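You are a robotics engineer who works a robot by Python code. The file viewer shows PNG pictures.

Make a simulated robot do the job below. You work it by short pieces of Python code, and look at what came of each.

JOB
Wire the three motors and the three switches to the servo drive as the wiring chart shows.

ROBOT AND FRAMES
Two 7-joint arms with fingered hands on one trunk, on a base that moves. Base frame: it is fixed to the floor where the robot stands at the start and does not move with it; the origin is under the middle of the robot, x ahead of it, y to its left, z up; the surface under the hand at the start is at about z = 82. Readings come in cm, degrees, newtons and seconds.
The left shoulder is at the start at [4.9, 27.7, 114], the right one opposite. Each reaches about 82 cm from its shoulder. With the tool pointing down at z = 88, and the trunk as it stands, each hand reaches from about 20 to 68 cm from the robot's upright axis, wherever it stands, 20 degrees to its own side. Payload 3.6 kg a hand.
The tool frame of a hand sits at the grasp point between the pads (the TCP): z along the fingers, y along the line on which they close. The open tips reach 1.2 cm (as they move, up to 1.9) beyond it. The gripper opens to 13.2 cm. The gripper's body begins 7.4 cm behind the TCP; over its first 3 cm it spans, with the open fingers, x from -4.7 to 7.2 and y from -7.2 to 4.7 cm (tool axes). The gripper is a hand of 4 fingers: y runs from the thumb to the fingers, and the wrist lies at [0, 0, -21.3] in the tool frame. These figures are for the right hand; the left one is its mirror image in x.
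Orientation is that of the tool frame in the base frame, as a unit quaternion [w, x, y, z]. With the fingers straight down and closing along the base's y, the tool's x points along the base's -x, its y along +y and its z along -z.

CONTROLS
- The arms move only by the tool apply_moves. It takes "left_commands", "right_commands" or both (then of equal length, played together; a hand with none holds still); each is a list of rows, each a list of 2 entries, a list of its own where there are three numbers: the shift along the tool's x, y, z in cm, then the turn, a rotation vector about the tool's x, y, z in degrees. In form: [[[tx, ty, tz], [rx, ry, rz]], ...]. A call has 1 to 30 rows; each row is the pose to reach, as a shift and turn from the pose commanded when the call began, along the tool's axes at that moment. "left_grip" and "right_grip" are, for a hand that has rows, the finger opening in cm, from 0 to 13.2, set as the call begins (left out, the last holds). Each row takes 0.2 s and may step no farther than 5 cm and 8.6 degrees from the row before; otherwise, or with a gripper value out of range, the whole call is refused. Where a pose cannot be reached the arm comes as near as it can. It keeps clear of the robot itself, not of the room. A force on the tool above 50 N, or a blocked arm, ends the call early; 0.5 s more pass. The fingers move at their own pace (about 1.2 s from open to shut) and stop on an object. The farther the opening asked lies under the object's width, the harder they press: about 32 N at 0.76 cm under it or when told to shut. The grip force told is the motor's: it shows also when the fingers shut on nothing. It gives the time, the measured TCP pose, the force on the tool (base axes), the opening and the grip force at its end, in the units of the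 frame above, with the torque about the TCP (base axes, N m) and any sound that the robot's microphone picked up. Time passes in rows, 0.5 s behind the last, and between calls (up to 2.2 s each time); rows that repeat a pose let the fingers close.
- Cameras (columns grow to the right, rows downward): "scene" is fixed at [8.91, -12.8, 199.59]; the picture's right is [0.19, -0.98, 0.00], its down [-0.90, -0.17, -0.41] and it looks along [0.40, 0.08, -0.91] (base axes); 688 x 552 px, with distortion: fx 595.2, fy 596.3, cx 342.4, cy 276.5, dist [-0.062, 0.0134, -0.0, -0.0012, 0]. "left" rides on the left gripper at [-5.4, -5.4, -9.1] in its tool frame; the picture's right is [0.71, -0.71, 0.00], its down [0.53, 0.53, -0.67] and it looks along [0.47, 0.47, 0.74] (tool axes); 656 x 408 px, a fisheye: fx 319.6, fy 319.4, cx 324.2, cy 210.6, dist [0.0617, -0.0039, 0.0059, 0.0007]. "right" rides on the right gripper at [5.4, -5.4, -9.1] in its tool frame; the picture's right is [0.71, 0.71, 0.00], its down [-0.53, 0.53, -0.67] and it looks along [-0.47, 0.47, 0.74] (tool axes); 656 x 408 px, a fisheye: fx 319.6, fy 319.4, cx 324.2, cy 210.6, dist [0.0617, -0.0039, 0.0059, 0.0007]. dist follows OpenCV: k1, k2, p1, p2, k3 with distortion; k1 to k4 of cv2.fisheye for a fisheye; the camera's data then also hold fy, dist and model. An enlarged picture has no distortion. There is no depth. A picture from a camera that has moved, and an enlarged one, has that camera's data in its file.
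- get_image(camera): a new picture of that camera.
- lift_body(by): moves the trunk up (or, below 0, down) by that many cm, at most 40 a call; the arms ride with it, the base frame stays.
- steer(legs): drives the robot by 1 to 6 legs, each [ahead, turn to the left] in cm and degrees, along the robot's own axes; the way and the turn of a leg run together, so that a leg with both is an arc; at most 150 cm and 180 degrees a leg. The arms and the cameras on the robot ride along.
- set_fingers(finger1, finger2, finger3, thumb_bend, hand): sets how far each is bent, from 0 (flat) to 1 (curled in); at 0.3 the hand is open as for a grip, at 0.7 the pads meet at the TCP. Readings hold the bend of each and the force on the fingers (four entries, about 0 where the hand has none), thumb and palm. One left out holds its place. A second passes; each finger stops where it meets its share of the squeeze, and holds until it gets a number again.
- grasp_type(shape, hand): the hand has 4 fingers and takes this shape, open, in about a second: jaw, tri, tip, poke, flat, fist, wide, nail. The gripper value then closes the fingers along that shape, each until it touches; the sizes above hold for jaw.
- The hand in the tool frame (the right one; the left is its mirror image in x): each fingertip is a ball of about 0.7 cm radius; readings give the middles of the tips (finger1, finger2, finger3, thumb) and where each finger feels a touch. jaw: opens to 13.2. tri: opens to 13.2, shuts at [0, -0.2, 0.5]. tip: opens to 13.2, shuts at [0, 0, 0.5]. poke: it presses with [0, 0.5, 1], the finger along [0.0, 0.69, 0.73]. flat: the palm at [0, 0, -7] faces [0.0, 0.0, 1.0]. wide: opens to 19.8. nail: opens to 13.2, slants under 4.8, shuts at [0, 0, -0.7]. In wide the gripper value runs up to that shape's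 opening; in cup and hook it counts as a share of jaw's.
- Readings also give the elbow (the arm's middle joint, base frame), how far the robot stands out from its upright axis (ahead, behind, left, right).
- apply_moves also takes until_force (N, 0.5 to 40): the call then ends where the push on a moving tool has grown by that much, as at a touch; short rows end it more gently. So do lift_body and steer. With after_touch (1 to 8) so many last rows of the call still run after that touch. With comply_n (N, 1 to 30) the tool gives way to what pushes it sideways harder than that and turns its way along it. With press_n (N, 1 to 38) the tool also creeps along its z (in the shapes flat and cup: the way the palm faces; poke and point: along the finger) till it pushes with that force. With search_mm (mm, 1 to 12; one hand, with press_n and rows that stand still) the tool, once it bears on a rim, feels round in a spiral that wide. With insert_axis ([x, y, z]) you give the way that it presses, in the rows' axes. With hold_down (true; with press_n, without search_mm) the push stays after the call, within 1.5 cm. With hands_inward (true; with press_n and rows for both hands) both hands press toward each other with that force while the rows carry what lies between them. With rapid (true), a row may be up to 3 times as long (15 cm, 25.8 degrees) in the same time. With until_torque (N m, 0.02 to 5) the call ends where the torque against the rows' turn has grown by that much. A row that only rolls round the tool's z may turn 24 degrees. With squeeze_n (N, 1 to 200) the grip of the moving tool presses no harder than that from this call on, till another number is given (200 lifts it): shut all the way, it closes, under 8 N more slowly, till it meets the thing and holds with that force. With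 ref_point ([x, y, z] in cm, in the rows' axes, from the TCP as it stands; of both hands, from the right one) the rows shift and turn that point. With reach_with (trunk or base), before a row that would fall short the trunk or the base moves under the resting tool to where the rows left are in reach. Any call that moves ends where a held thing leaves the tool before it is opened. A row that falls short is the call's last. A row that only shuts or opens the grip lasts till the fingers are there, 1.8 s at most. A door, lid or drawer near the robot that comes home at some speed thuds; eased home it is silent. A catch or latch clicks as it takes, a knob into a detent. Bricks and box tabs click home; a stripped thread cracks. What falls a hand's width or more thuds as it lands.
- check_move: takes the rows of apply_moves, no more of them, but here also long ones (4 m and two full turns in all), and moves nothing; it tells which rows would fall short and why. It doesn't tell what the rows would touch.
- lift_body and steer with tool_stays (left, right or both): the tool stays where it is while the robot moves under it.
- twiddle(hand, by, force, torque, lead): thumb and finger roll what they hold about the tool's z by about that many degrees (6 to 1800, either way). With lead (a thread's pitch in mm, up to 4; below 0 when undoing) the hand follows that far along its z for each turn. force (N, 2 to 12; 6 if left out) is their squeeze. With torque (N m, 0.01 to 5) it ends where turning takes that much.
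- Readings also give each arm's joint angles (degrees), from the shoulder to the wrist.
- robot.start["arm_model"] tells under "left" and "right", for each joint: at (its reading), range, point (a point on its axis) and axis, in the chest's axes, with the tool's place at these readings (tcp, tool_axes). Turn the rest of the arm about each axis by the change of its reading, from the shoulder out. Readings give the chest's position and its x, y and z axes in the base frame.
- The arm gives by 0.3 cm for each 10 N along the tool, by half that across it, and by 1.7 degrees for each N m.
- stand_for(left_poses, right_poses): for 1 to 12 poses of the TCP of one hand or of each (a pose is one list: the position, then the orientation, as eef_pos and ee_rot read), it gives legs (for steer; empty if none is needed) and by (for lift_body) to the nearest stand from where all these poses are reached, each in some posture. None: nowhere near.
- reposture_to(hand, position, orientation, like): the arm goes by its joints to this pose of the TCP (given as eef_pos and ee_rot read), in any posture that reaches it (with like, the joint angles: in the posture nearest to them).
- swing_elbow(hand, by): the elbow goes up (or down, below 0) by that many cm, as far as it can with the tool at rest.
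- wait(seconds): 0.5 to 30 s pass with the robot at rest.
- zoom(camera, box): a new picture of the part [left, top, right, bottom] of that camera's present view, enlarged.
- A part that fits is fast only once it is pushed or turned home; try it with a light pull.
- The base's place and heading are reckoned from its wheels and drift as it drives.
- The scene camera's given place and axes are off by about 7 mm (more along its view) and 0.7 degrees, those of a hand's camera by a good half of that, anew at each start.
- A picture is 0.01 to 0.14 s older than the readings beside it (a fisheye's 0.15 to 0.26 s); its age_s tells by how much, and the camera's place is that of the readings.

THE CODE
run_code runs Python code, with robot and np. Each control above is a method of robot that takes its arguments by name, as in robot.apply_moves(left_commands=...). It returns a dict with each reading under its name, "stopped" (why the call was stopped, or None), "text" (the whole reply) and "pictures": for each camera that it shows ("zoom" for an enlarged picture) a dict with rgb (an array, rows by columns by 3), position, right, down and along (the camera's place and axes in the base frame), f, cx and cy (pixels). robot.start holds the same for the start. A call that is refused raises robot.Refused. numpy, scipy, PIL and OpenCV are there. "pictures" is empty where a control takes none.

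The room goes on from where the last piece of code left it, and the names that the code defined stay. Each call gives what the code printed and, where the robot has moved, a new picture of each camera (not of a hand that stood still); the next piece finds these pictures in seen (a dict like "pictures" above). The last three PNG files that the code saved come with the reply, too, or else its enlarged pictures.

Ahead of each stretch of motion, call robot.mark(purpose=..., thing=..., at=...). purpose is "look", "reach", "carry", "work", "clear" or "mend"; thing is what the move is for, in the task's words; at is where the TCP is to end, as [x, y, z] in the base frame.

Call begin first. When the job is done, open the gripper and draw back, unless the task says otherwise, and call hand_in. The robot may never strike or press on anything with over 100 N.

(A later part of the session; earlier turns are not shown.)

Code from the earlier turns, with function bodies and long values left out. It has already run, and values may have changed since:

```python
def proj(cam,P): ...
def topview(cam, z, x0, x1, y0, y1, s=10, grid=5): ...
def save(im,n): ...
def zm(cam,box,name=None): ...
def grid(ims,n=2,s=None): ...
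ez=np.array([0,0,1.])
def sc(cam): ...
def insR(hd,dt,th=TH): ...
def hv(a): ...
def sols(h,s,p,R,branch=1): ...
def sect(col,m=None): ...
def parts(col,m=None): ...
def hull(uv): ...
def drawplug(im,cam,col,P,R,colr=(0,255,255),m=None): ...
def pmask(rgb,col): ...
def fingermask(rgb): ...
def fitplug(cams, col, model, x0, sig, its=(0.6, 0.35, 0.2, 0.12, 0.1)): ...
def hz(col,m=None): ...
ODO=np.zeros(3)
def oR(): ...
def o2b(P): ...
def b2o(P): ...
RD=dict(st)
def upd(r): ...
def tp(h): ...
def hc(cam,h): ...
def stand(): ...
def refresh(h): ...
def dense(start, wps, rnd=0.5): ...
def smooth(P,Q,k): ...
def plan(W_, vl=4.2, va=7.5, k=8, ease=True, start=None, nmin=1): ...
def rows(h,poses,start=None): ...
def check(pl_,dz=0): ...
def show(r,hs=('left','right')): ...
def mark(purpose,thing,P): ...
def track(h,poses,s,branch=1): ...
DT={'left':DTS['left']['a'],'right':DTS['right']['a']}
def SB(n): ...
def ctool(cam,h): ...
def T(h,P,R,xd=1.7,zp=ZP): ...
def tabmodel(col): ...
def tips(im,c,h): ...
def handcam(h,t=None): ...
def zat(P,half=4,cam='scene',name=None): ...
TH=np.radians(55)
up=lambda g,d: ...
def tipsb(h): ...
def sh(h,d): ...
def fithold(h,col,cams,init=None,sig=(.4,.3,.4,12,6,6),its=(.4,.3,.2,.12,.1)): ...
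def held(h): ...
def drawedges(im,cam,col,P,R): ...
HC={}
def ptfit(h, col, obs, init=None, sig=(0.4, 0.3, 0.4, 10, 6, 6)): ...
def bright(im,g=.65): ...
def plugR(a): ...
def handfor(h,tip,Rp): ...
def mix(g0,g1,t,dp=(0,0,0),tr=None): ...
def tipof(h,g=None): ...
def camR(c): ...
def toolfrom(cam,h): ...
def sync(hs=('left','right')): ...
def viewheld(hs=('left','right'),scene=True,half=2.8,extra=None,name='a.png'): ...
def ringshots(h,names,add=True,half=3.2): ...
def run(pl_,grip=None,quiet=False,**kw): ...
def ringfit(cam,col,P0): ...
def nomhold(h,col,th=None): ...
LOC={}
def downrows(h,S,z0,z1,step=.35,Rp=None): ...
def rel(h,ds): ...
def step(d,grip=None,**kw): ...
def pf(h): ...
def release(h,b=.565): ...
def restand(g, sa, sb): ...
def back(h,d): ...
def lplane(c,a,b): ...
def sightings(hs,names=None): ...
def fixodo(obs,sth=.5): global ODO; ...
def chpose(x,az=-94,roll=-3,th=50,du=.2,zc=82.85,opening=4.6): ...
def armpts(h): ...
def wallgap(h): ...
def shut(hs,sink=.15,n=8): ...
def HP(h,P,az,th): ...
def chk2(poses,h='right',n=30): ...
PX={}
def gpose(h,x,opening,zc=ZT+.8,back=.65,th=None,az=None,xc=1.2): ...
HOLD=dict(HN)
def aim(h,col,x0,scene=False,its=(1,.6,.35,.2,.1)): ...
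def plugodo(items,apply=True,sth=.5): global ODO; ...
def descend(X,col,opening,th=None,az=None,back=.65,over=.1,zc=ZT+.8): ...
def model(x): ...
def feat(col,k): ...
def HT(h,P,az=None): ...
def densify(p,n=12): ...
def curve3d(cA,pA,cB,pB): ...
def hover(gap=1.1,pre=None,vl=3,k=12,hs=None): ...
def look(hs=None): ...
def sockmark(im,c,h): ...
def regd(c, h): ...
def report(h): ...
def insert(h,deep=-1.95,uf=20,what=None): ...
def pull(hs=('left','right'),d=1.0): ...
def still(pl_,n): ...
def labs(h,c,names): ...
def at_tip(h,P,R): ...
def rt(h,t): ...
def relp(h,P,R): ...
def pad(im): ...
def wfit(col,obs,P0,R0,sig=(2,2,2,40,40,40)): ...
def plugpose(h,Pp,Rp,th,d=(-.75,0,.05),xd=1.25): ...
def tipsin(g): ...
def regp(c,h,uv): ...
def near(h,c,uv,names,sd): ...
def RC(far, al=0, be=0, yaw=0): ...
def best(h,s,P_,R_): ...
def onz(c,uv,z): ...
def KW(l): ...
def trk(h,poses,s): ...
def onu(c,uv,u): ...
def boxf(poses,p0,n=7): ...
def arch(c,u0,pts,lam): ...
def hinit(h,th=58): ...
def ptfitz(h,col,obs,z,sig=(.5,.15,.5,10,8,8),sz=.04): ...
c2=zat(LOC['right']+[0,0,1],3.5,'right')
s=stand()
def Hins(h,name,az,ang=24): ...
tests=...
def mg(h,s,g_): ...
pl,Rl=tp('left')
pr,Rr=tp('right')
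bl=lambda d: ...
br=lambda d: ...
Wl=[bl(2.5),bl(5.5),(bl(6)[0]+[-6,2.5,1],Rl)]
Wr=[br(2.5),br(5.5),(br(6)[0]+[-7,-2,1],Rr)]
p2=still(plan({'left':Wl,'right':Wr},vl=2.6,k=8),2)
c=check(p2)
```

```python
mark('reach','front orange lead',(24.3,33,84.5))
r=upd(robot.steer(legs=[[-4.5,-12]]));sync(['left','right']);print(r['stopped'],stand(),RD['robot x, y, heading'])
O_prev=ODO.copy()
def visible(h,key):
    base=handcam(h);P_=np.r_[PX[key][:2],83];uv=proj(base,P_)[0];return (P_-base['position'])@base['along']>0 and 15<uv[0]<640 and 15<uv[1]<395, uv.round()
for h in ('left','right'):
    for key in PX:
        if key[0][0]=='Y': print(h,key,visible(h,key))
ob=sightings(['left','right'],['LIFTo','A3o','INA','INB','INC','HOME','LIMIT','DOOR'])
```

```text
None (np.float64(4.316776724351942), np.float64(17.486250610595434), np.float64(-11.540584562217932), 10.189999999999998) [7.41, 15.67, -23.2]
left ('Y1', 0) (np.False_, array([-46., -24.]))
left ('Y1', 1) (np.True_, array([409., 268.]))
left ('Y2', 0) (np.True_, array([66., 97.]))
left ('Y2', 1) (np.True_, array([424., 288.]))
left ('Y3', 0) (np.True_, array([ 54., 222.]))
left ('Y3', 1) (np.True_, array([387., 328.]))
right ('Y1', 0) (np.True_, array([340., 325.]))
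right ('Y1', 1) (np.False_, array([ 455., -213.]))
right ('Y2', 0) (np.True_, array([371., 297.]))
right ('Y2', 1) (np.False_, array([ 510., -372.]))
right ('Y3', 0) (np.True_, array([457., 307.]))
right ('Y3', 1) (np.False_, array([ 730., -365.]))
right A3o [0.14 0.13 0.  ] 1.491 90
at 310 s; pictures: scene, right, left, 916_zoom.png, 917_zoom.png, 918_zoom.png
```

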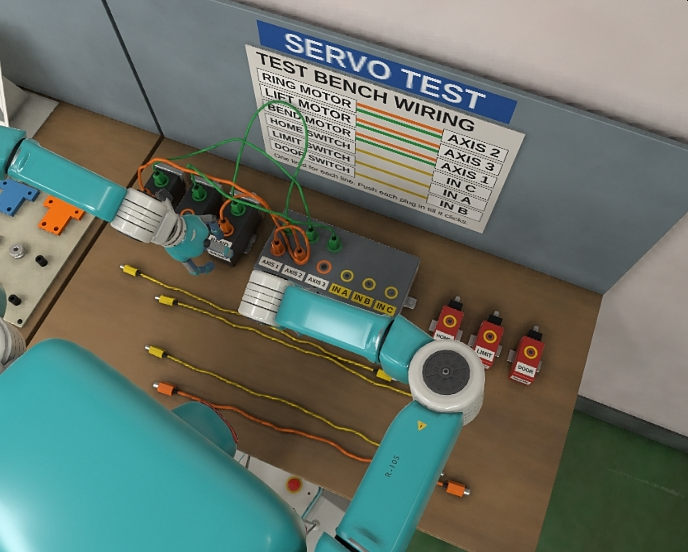

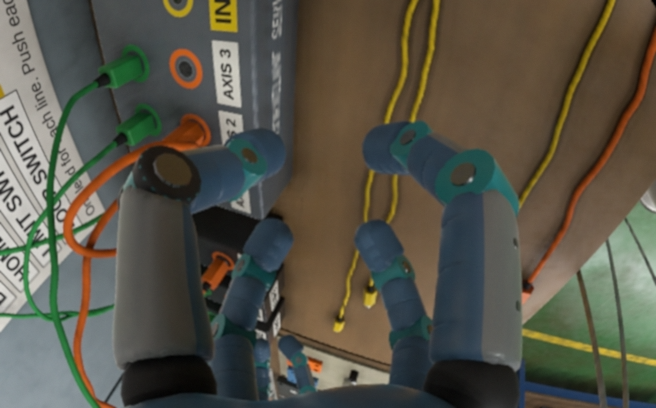

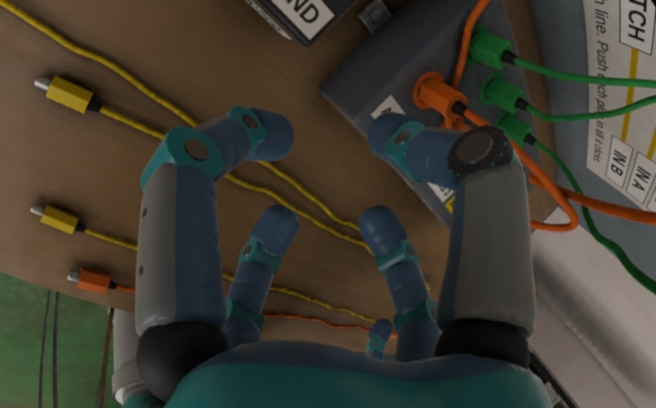

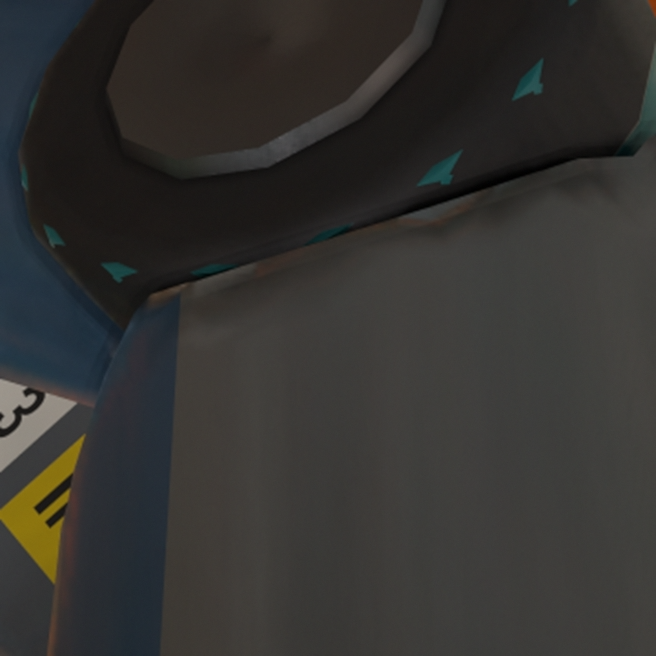

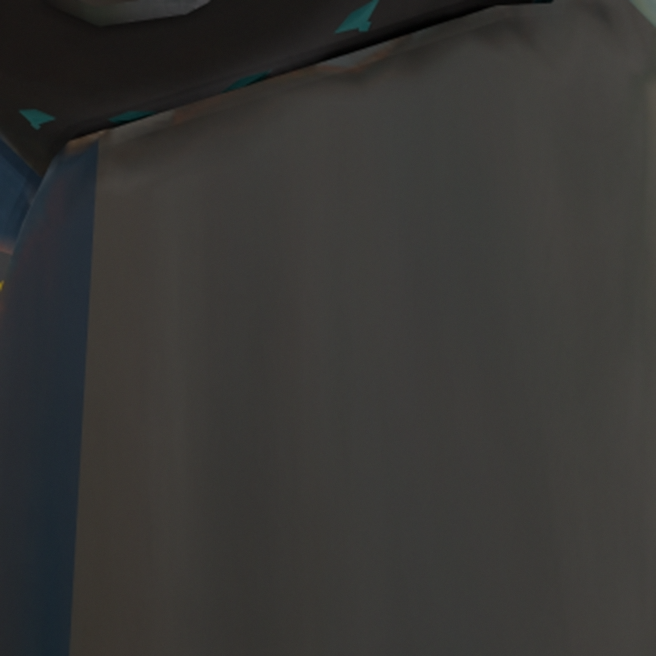

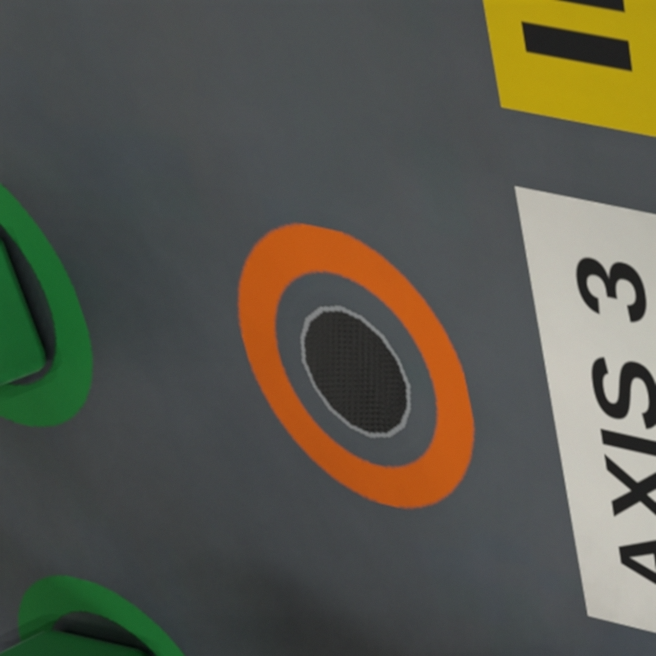

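```python
plugodo([('left',('Y2',0),'y'),('left',('Y3',0),'y')],apply=False)
ims=[];X={}
for h,x0 in (('left',[24.3,33,90.]),('right',[27.5,-25.5,-90.])):
    c=zat((*x0[:2],83),5);x,k,e,sd=fitplug([c],'o',tabmodel('o'),np.array(x0),np.array([1.5,1.5,8]),its=(1.5,1,.6,.35,.2,.1));print(x,k,e,sd);X[h]=x
    ims.append(pad(drawplug(bright(c['rgb']),c,'o',*tabmodel('o')(x)[:2])))
save(grid(ims,2),'a.png')
G={h:gpose(h,X[h],4.6,back=.7) for h in X}
Wl=[mix(tp('left'),up(G['left'],5),.5,dp=(2,2,1),tr=.5),up(G['left'],5)]
Wr=[mix(tp('right'),up(G['right'],5),.5,dp=(2,0,1),tr=.5),up(G['right'],5)]
p2=plan({'left':Wl,'right':Wr},vl=4,k=12);print(check(p2),len(p2['left']))
print(trk('left',p2['left'],stand()),trk('right',p2['right'],stand()))
print(check({h:p2[h]+[up(G[h],2.5),G[h]] for h in X}))
```

```text
left ('Y2', 0) [ 0.17 -0.13  4.8 ] 49 0.028 dir [-0.4   0.07 -0.91]
left ('Y3', 0) [ 0.11 -0.36  0.02] 44 0.042 dir [-0.66 -0.06 -0.75]
ODO [ 0.22  0.73 -0.43  0.    0.  ] res [ 0. -0.]
[24.2  33.04 96.1 ] 36 0.01750205343703392 [0.01 0.01 0.56]
[ 28.55 -25.75 -84.9 ] 38 0.00797880567672826 [0.01 0.01 0.45]
every row is in reach 17
[12, 12, 12, 11, 11, 12, 12, 13, 14, 15, 16, 18, 21, 23, 26, 28, 28] [40, 39, 38, 37, 36, 35, 34, 33, 31, 29, 27, 24, 22, 20, 18, 17, 15]
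every row is in reach
at 310 s; pictures: scene, a.png
```

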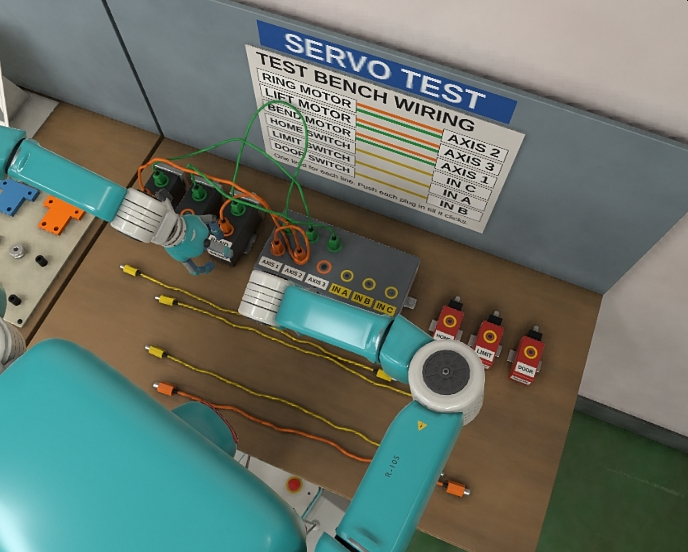

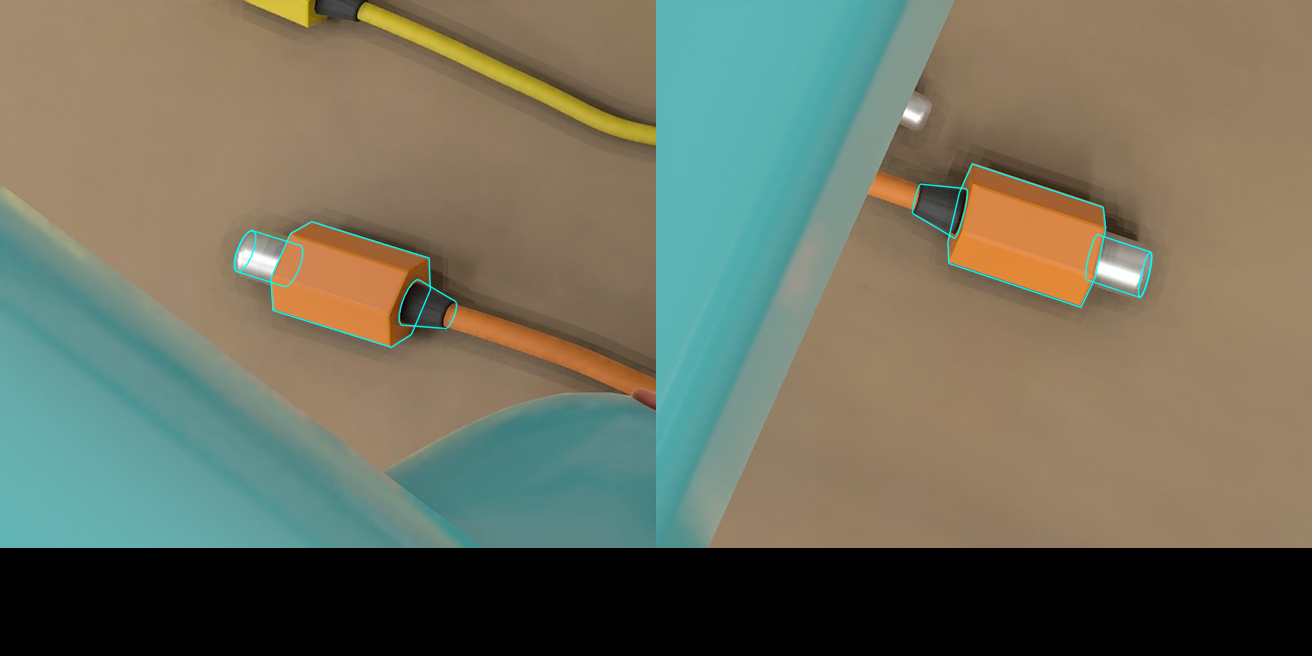

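```python
ODO=ODO+np.array([-.14,.05,0])
THS={'left':TH,'right':np.radians(50)};AZP={'left':None,'right':-95};BK={'left':.7,'right':.55}
def GP(h,op): return gpose(h,X[h],op,th=THS[h],az=AZP[h],back=BK[h])
G={h:GP(h,4.6) for h in X}
Wl=[mix(tp('left'),up(G['left'],5.5),.5,dp=(2,2,1),tr=.5),up(G['left'],5.5)]
Wr=[mix(tp('right'),up(G['right'],5.5),.5,dp=(2,0,1),tr=.5),up(G['right'],5.5)]
p2=plan({'left':Wl,'right':Wr},vl=4,k=12);c=check({h:p2[h]+[up(G[h],2.5),G[h]] for h in X});print(c)
if c.startswith('every'):
    mark('reach','front orange lead',G['left'][0]);r=run(p2,grip={'left':4.6,'right':4.6})
    ims=[];X0={h:X[h].copy() for h in X}
    for h in X:
        X[h],im=aim(h,'o',X[h]);ims+=im
    save(grid(ims),'a.png')
```

```text
every row is in reach
left t 313.5 tcp [24.22 32.65 90.24] F [0.91 0.5  0.9 ] w 4.5 ff [0.0, 0.0, 0.0, 0.0, 0.1, 0.0] q [87, 10, -114, 114, -71, 93, 90] err [-0.03  0.03 -0.06] [-0.04 -0.19 -0.23]
right t 313.5 tcp [ 28.46 -25.72  90.01] F [-0.27  0.76  0.  ] w 4.46 ff [0.0, 0.0, 0.0, 0.0, 0.1, 0.0] q [86, 46, -123, 123, -113, 97, 50] err [ 0.1  -0.13 -0.21] [-0.2  -0.12  0.13]
left aim [24.1  33.03 95.33] d [-0.1  -0.01 -0.77] 16 0.005 [0.01 0.03 0.62]
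right aim [ 28.31 -25.7  -84.99] d [-0.23  0.05 -0.08] 18 0.005 [0.01 0.02 0.56]
at 313 s; pictures: scene, right, left, a.png
```

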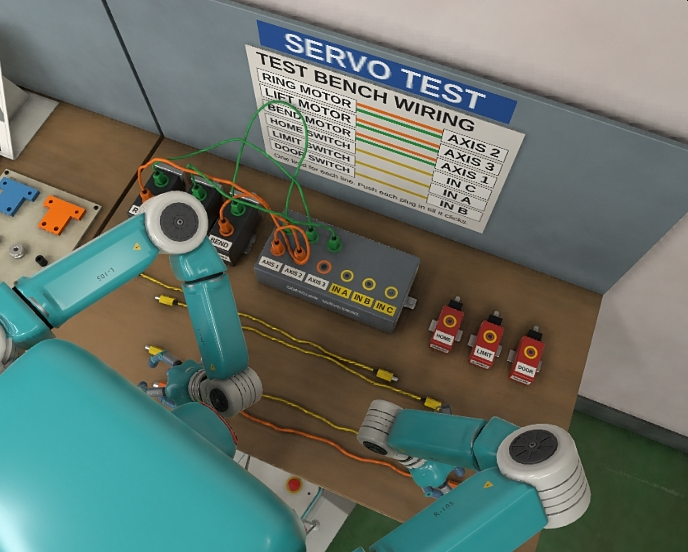

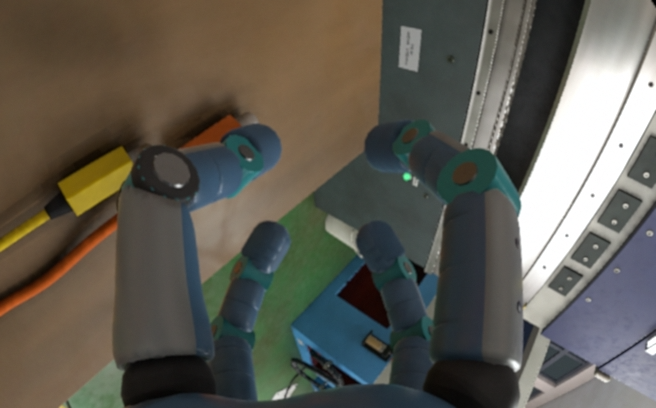

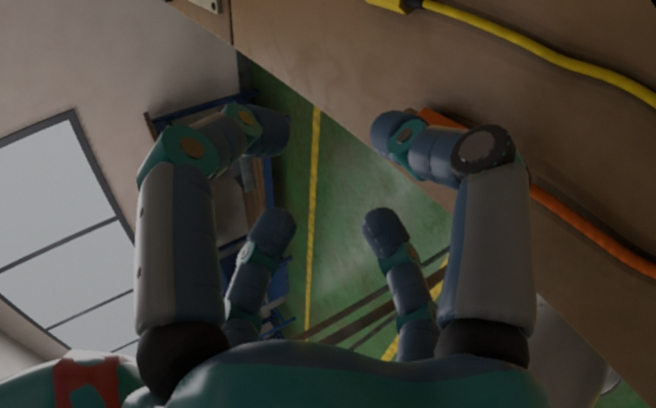

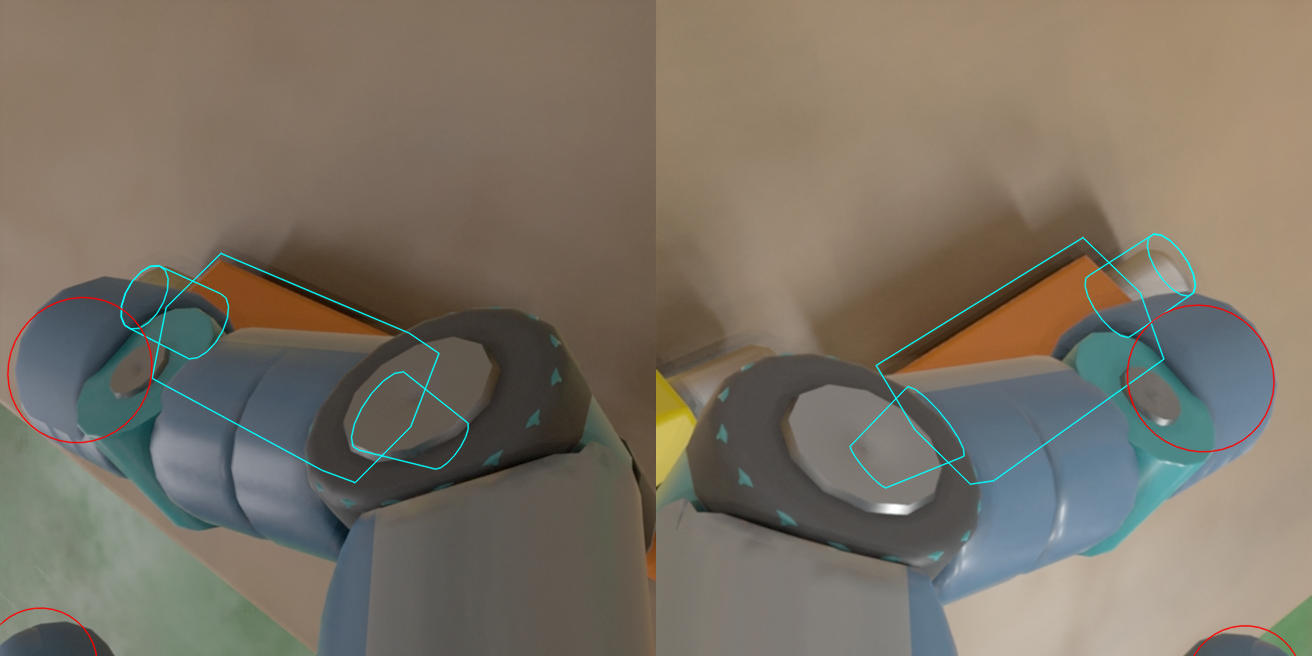

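```python
import inspect
c=zm('scene',[60,60,640,500]);cs=sc(c)
save(bright(c['rgb']),'b.png')
save(topview(cs,83,15,72,-40,65,s=10),'a.png')
for h in ('left','right'):print(h,tp(h)[0],RD[h+'_width'],tipsb(h).round(2))
print(stand())
```

```text
left [24.22 32.65 90.24] 4.5 [[26.14 34.54 91.65]
 [21.92 34.02 91.74]
 [22.21 31.81 88.13]
 [26.33 32.16 88.3 ]]
right [ 28.46 -25.72  90.01] 4.46 [[ 30.48 -27.71  91.26]
 [ 26.15 -27.39  91.22]
 [ 26.43 -24.61  87.99]
 [ 30.64 -25.    88.02]]
(np.float64(4.179199805121919), np.float64(17.50781410990183), np.float64(-11.640584562217933), 10.370000000000005)
at 313 s; pictures: b.png, a.png
```

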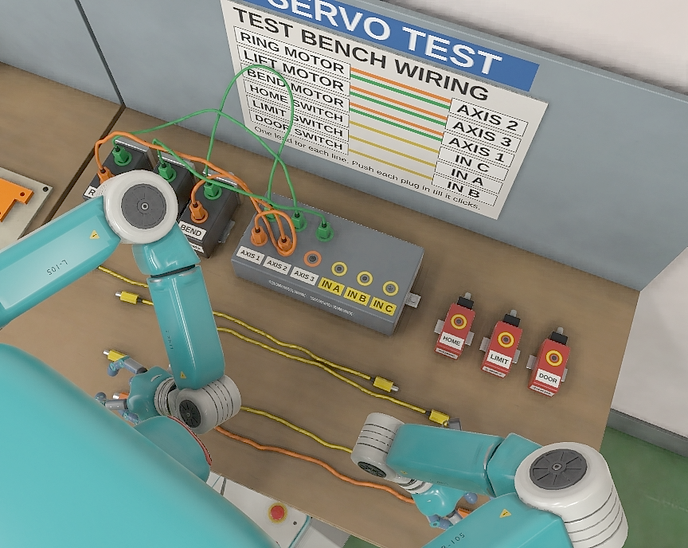

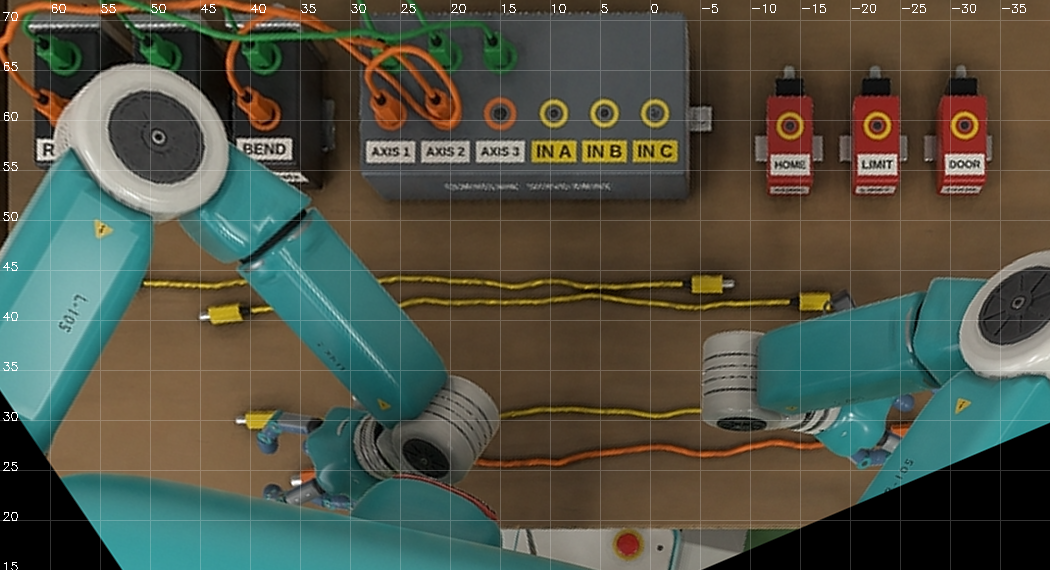

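```python
G={h:GP(h,4.6) for h in ('left','right')}
E={'left':up(G['left'],-.42),'right':up(G['right'],-.12)}
pl_=plan({h:[up(G[h],3),E[h]] for h in G},vl=.62,k=5)
print(check(pl_),len(pl_['left']),E['left'][0],E['right'][0])
mark('reach','plugs of the third orange lead',E['left'][0])
r=run(pl_,until_force=6)
ims=[]
for h in G:
    tb=tipsb(h);lo=tb[np.argsort(tb[:,2])[:2]];x,im=aim(h,'o',X[h],its=(.5,.3,.15,.1));ims+=im;t=hv(x[2]);m=lo.mean(0)-np.r_[x[:2],0]
    print(h,'tips z',lo[:,2],'along',round(m@t,2),'lateral',round(m@np.cross(ez,t),2));X[h]=x
save(grid(ims),'a.png')
```

```text
every row is in reach 12 [24.14 32.61 84.38] [ 28.13 -25.54  84.6 ]
left_touch [None, None, [3.33, -0.41, 0.85], [0.37, -3.22, 1.28]]
right_touch [None, None, None, [-0.45, -3.21, 1.3]]
left t 316.6 tcp [24.   32.66 84.55] F [ 0.77 -0.24  2.6 ] w 4.51 ff [0.0, 0.0, 1.4, 0.0, 1.5, 0.0] q [81, 6, -119, 106, -76, 91, 87] err [-0.13  0.05  0.16] [-0.05 -0.03  0.  ]
right t 316.6 tcp [ 28.19 -25.4   84.72] F [-1.01 -0.52  0.3 ] w 4.46 ff [0.0, 0.0, 0.0, 0.0, 0.4, 0.0] q [80, 41, -124, 115, -117, 94, 51] err [0.06 0.14 0.12] [0.24 0.07 0.01]
left aim [23.99 33.29 93.99] d [-0.11  0.27 -1.34] 18 0.03 [0.02 0.03 0.8 ]
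left tips z [82.58 82.6 ] along -1.36 lateral 0.0
right aim [ 28.54 -25.45 -87.49] d [ 0.22  0.24 -2.51] 21 0.011 [0.02 0.02 1.01]
right tips z [82.71 82.77] along -1.02 lateral -0.25
at 317 s; pictures: scene, right, left, a.png
```

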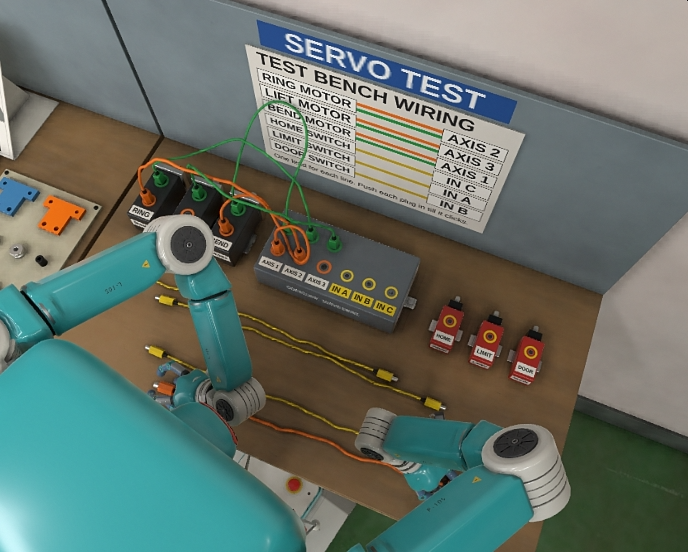

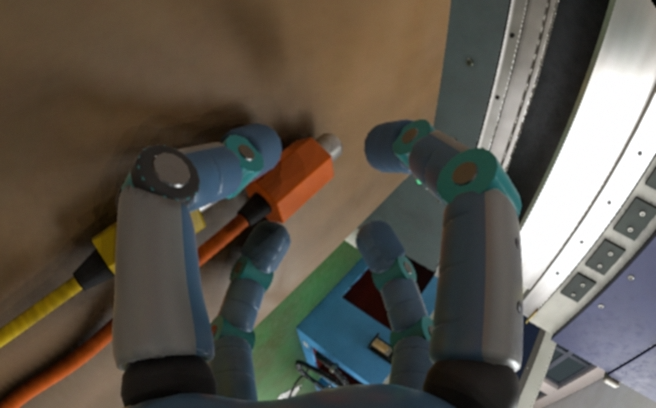

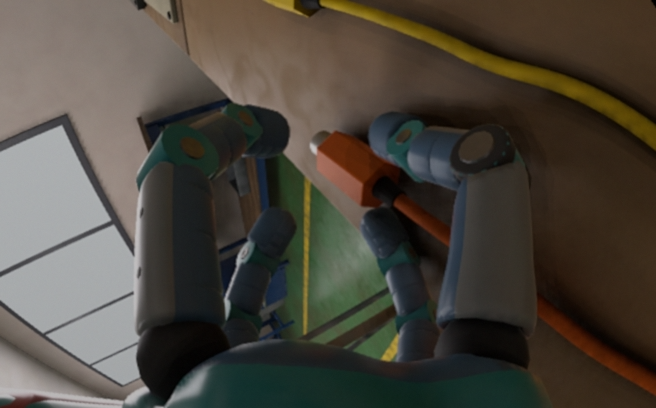

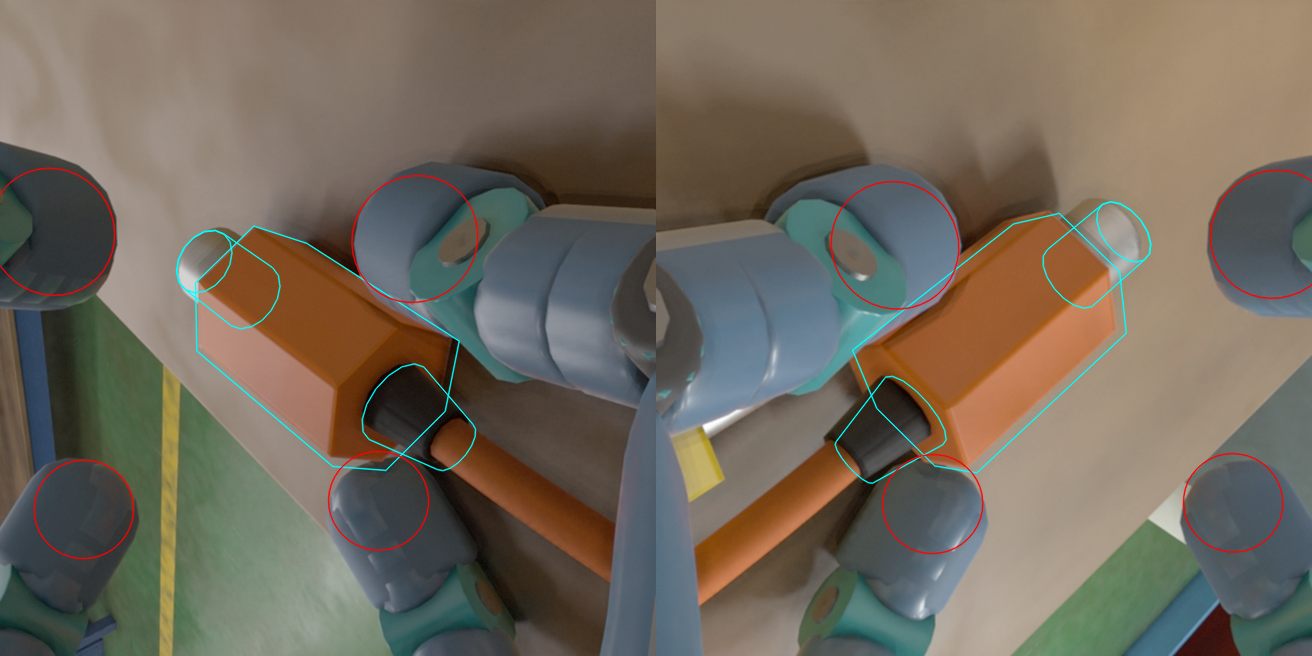

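```python
mark('reach','plugs of the third orange lead',tp('left')[0])
r=step({'left':[[0,.1,-.25]]*8,'right':[[.2,0,-.25]]*8},grip={'left':1.0,'right':1.0},squeeze_n=22)
COL={'left':'o','right':'o'}
for h in COL:
    print(h,RD[h+'_bend'],tipsb(h).round(2).tolist())
    HOLD[h]=hinit(h)
viewheld(scene=False)
```

```text
left_mean force [0.06, -0.88, 0.31]
right_mean force [0.17, 0.63, 0.16]
left t 318.7 tcp [24.05 32.81 84.24] F [ 0.14 -0.17  0.5 ] w 2.77 ff [6.5, 7.8, 14.0, 0.1, 14.0, 0.0]
right t 318.7 tcp [ 28.3  -25.42  84.64] F [ 0.89  0.6  -0.3 ] w 2.76 ff [0.0, 0.0, 21.6, 0.0, 23.4, 0.0]
left [0.72, 0.71, 0.64, 0.62] [[24.6, 33.17, 84.66], [23.42, 33.14, 84.74], [22.85, 32.24, 82.92], [25.31, 32.53, 82.94]]
right [0.74, 0.73, 0.61, 0.62] [[28.59, -25.52, 85.09], [27.91, -25.57, 85.07], [26.84, -24.67, 83.14], [29.44, -25.02, 83.64]]
at 319 s; pictures: scene, right, left, a.png
```

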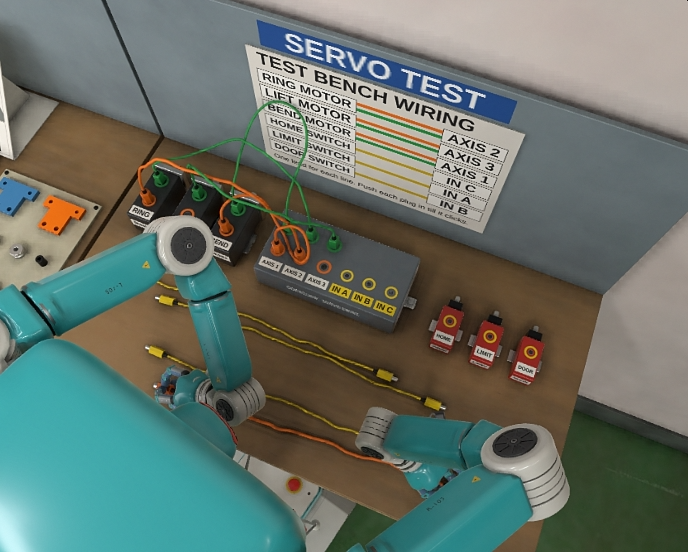

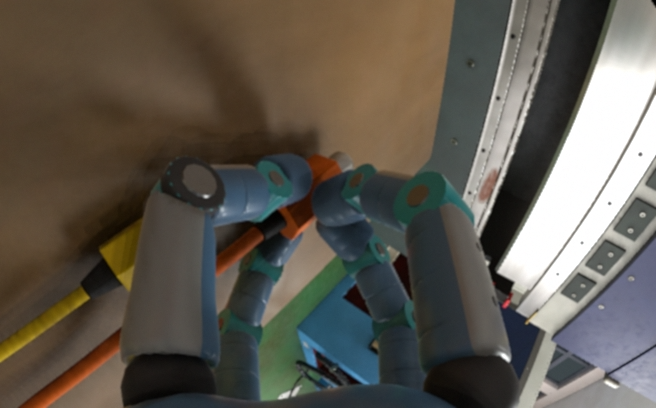

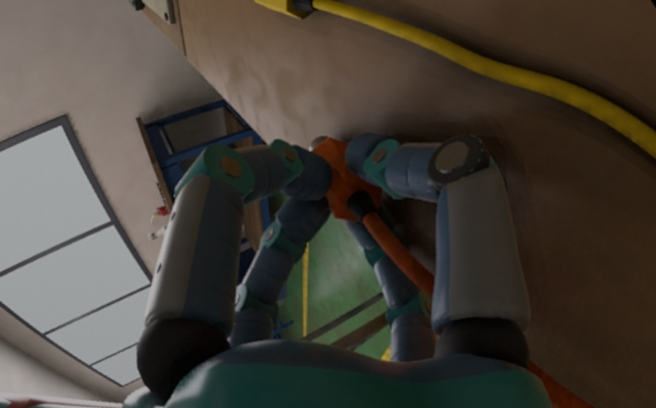

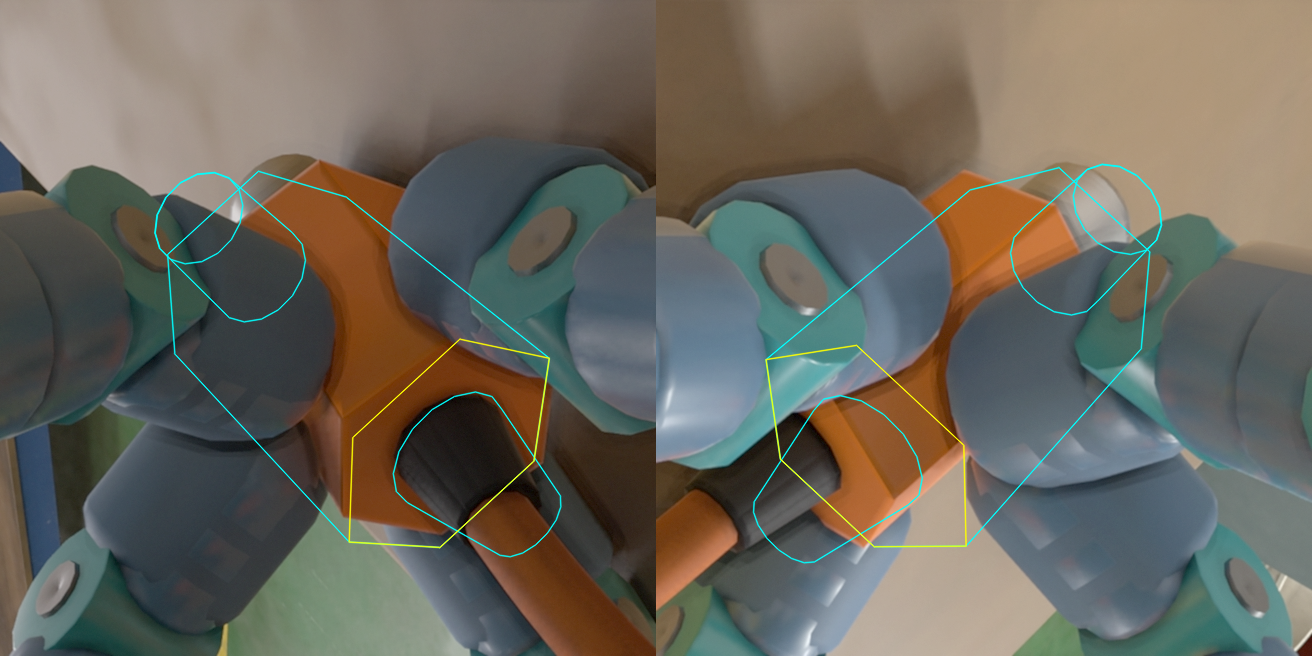

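```python
print(hz('o'),hz('y'))
nm=['f%d'%i for i in range(6)]+['b%d'%i for i in range(6)]
print(labs('right',HC['right'][1],nm));print(labs('left',HC['left'][1],nm))
c=HC['right'][1]
save(grid([bright(c['rgb']),bright(HC['left'][1]['rgb'])]),'a.png')
c2=zat(held('right')[0],4,'left');c3=zat(held('right')[0],4)
save(grid([pad(bright(c2['rgb'])),pad(bright(c3['rgb']))]),'b.png')
print(RD['right_touch'],RD['right_fingertips'])
```

```text
0.9526000000000001 0.77074
{'f0': [403, 167], 'f1': [493, 251], 'f2': [485, 348], 'f3': [396, 360], 'f4': [315, 284], 'f5': [314, 190], 'b0': [200, 345], 'b1': [307, 445], 'b2': [310, 546], 'b3': [218, 546], 'b4': [124, 459], 'b5': [110, 359]}
{'f0': [262, 368], 'f1': [174, 354], 'f2': [167, 254], 'f3': [258, 171], 'f4': [346, 197], 'f5': [343, 294], 'b0': [440, 547], 'b1': [349, 542], 'b2': [352, 437], 'b3': [459, 339], 'b4': [549, 358], 'b5': [533, 461]}
[None, None, [-1.93, -0.29, 0.5], [-0.16, -1.3, 0.22]] [[0.49, 0.07, -0.24], [0.05, 0.58, -0.14], [-2.16, -0.02, 0.5], [0.02, -1.54, 0.27]]
at 319 s; pictures: a.png, b.png
```

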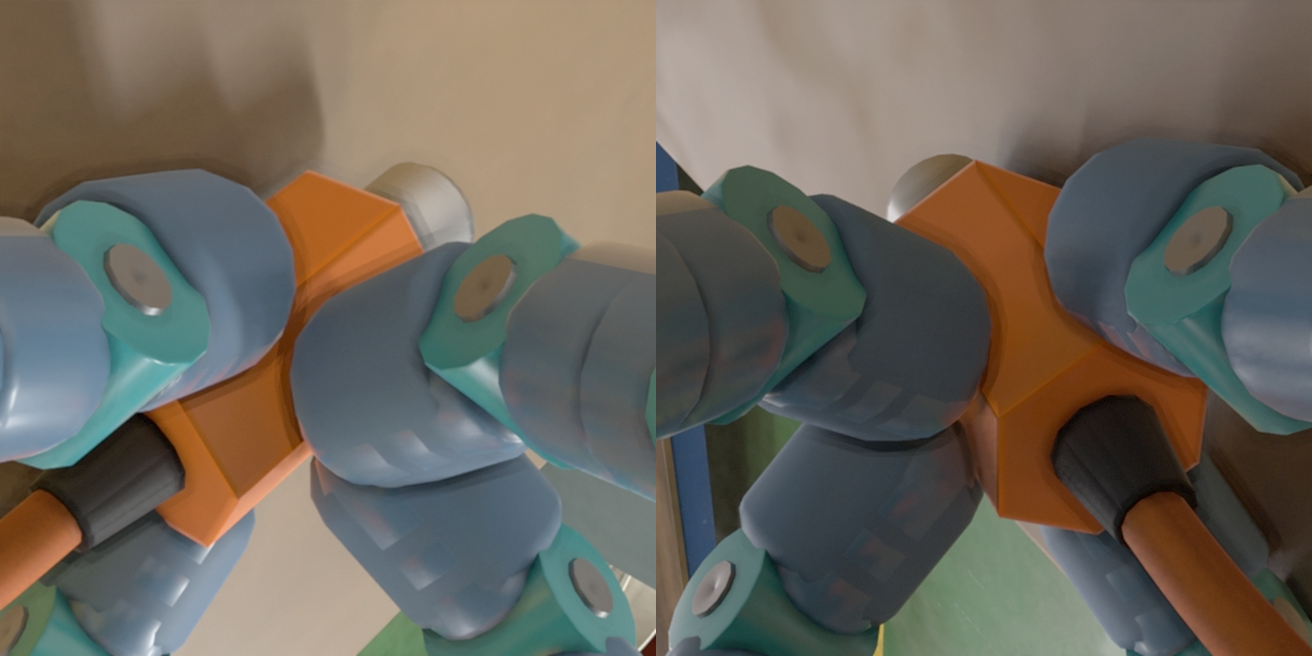

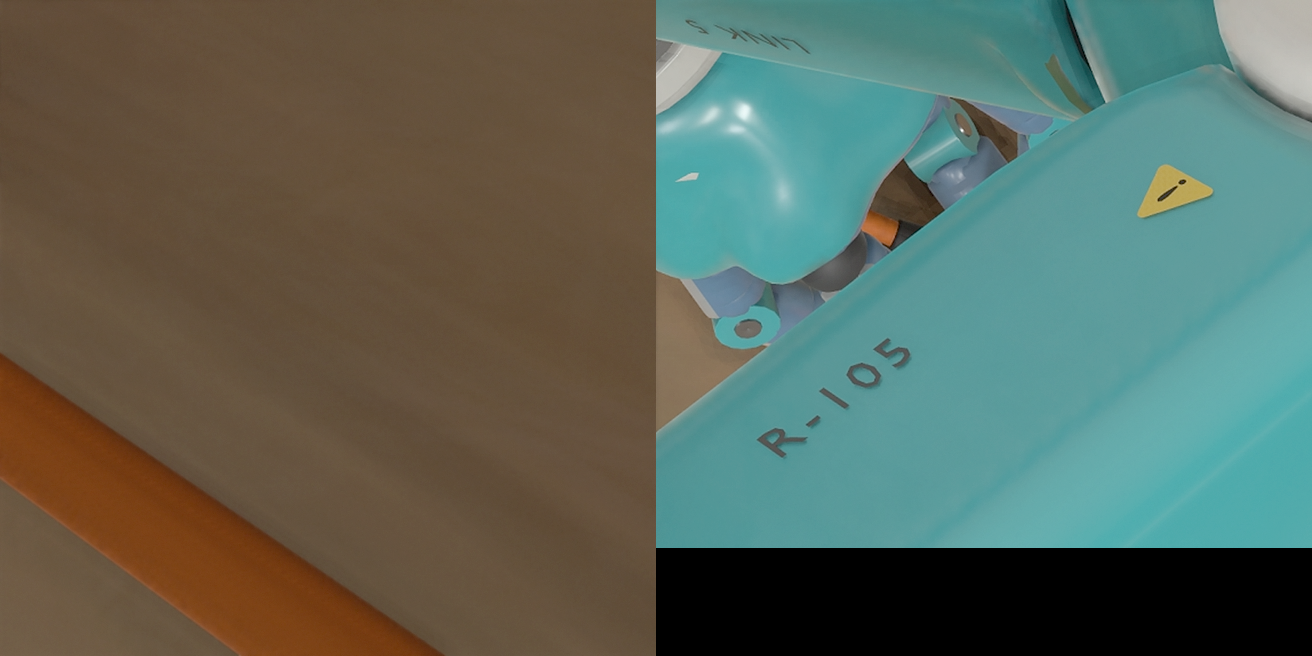

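```python
mark('mend','right plug of the third orange lead: firmer grip',tp('right')[0]+[0,0,-.2])
r=step({'right':[[0,0,0],[0,0,-.05],[0,0,-.15],[0,0,-.2]]},grip={'right':4.2})
h='right'
tb=tipsb(h);lo=tb[np.argsort(tb[:,2])[:2]];x,im=aim(h,'o',X[h],its=(.6,.3,.15,.1));t=hv(x[2]);m=lo.mean(0)-np.r_[x[:2],0]
print(h,'tips z',lo[:,2],'along',round(m@t,2),'lateral',round(m@np.cross(ez,t),2));X[h]=x
save(grid(im),'a.png')
```

```text
right t 320.8 tcp [ 28.28 -25.4   84.63] F [ 0.3  -0.45  7.1 ] w 4.11 ff [0.1, 0.0, 4.0, 0.0, 3.3, 0.0]
right aim [ 28.21 -25.44 -88.29] d [-0.33  0.01 -0.8 ] 21 0.005 [0.02 0.02 0.92]
right tips z [82.89 82.91] along -0.86 lateral 0.16
at 321 s; pictures: scene, right, a.png
```

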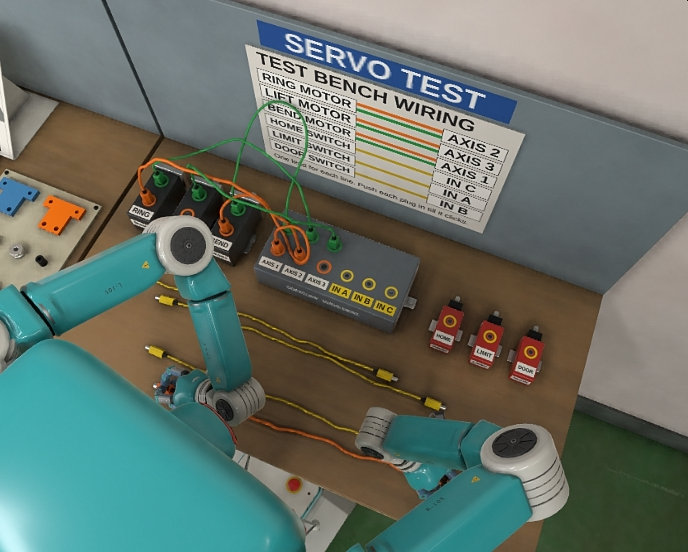

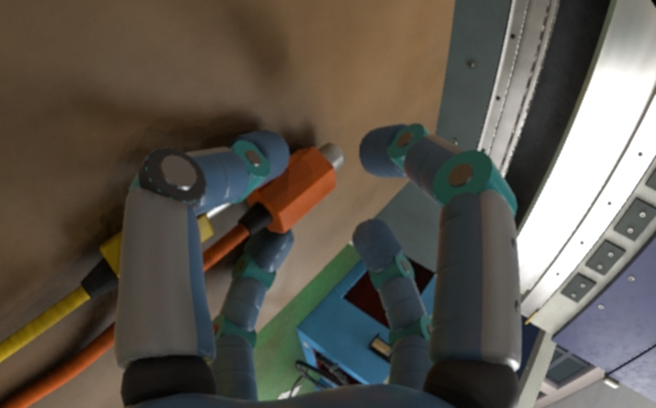

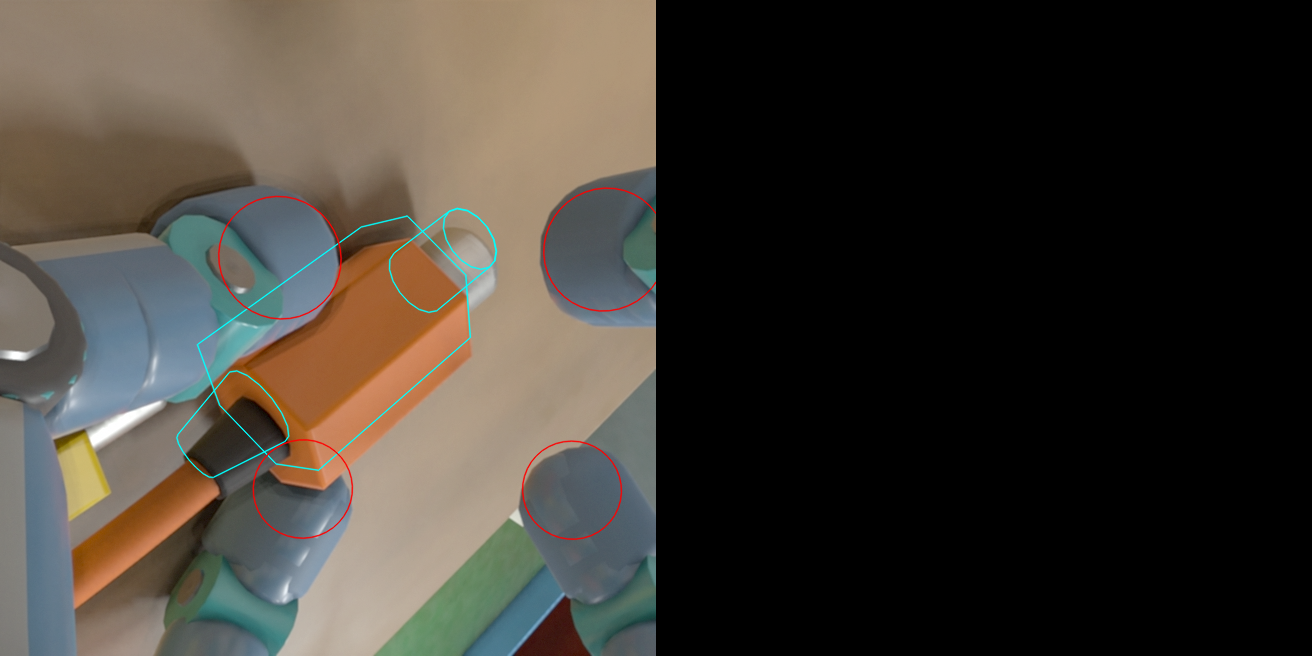

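```python
r=step({'right':[[-.1,.05,-.1],[-.1,.1,-.25]]+[[-.1,.1,-.32]]*5},grip={'right':1.0},squeeze_n=22)
h='right';print(h,RD[h+'_bend'],tipsb(h).round(2).tolist(),RD['right_touch'])
HOLD[h]=hinit(h)
viewheld(scene=False)
```

```text
left_mean force [0.12, 0.22, 1.28]
right_mean force [0.1, -0.15, -0.15]
right t 322.7 tcp [ 28.17 -25.3   83.92] F [ 0.54  0.83 -0.1 ] w 2.47 ff [10.0, 10.8, 12.0, 0.0, 11.8, 0.0]
right [0.67, 0.66, 0.65, 0.63] [[29.12, -26.24, 84.5], [27.03, -26.18, 84.49], [27.01, -24.74, 82.88], [29.21, -25.0, 82.93]] [[1.09, 0.12, 0.55], [0.08, 1.19, 0.64], [-1.32, -0.11, 0.23], [-0.1, -1.11, 0.15]]
at 323 s; pictures: scene, right, a.png
```

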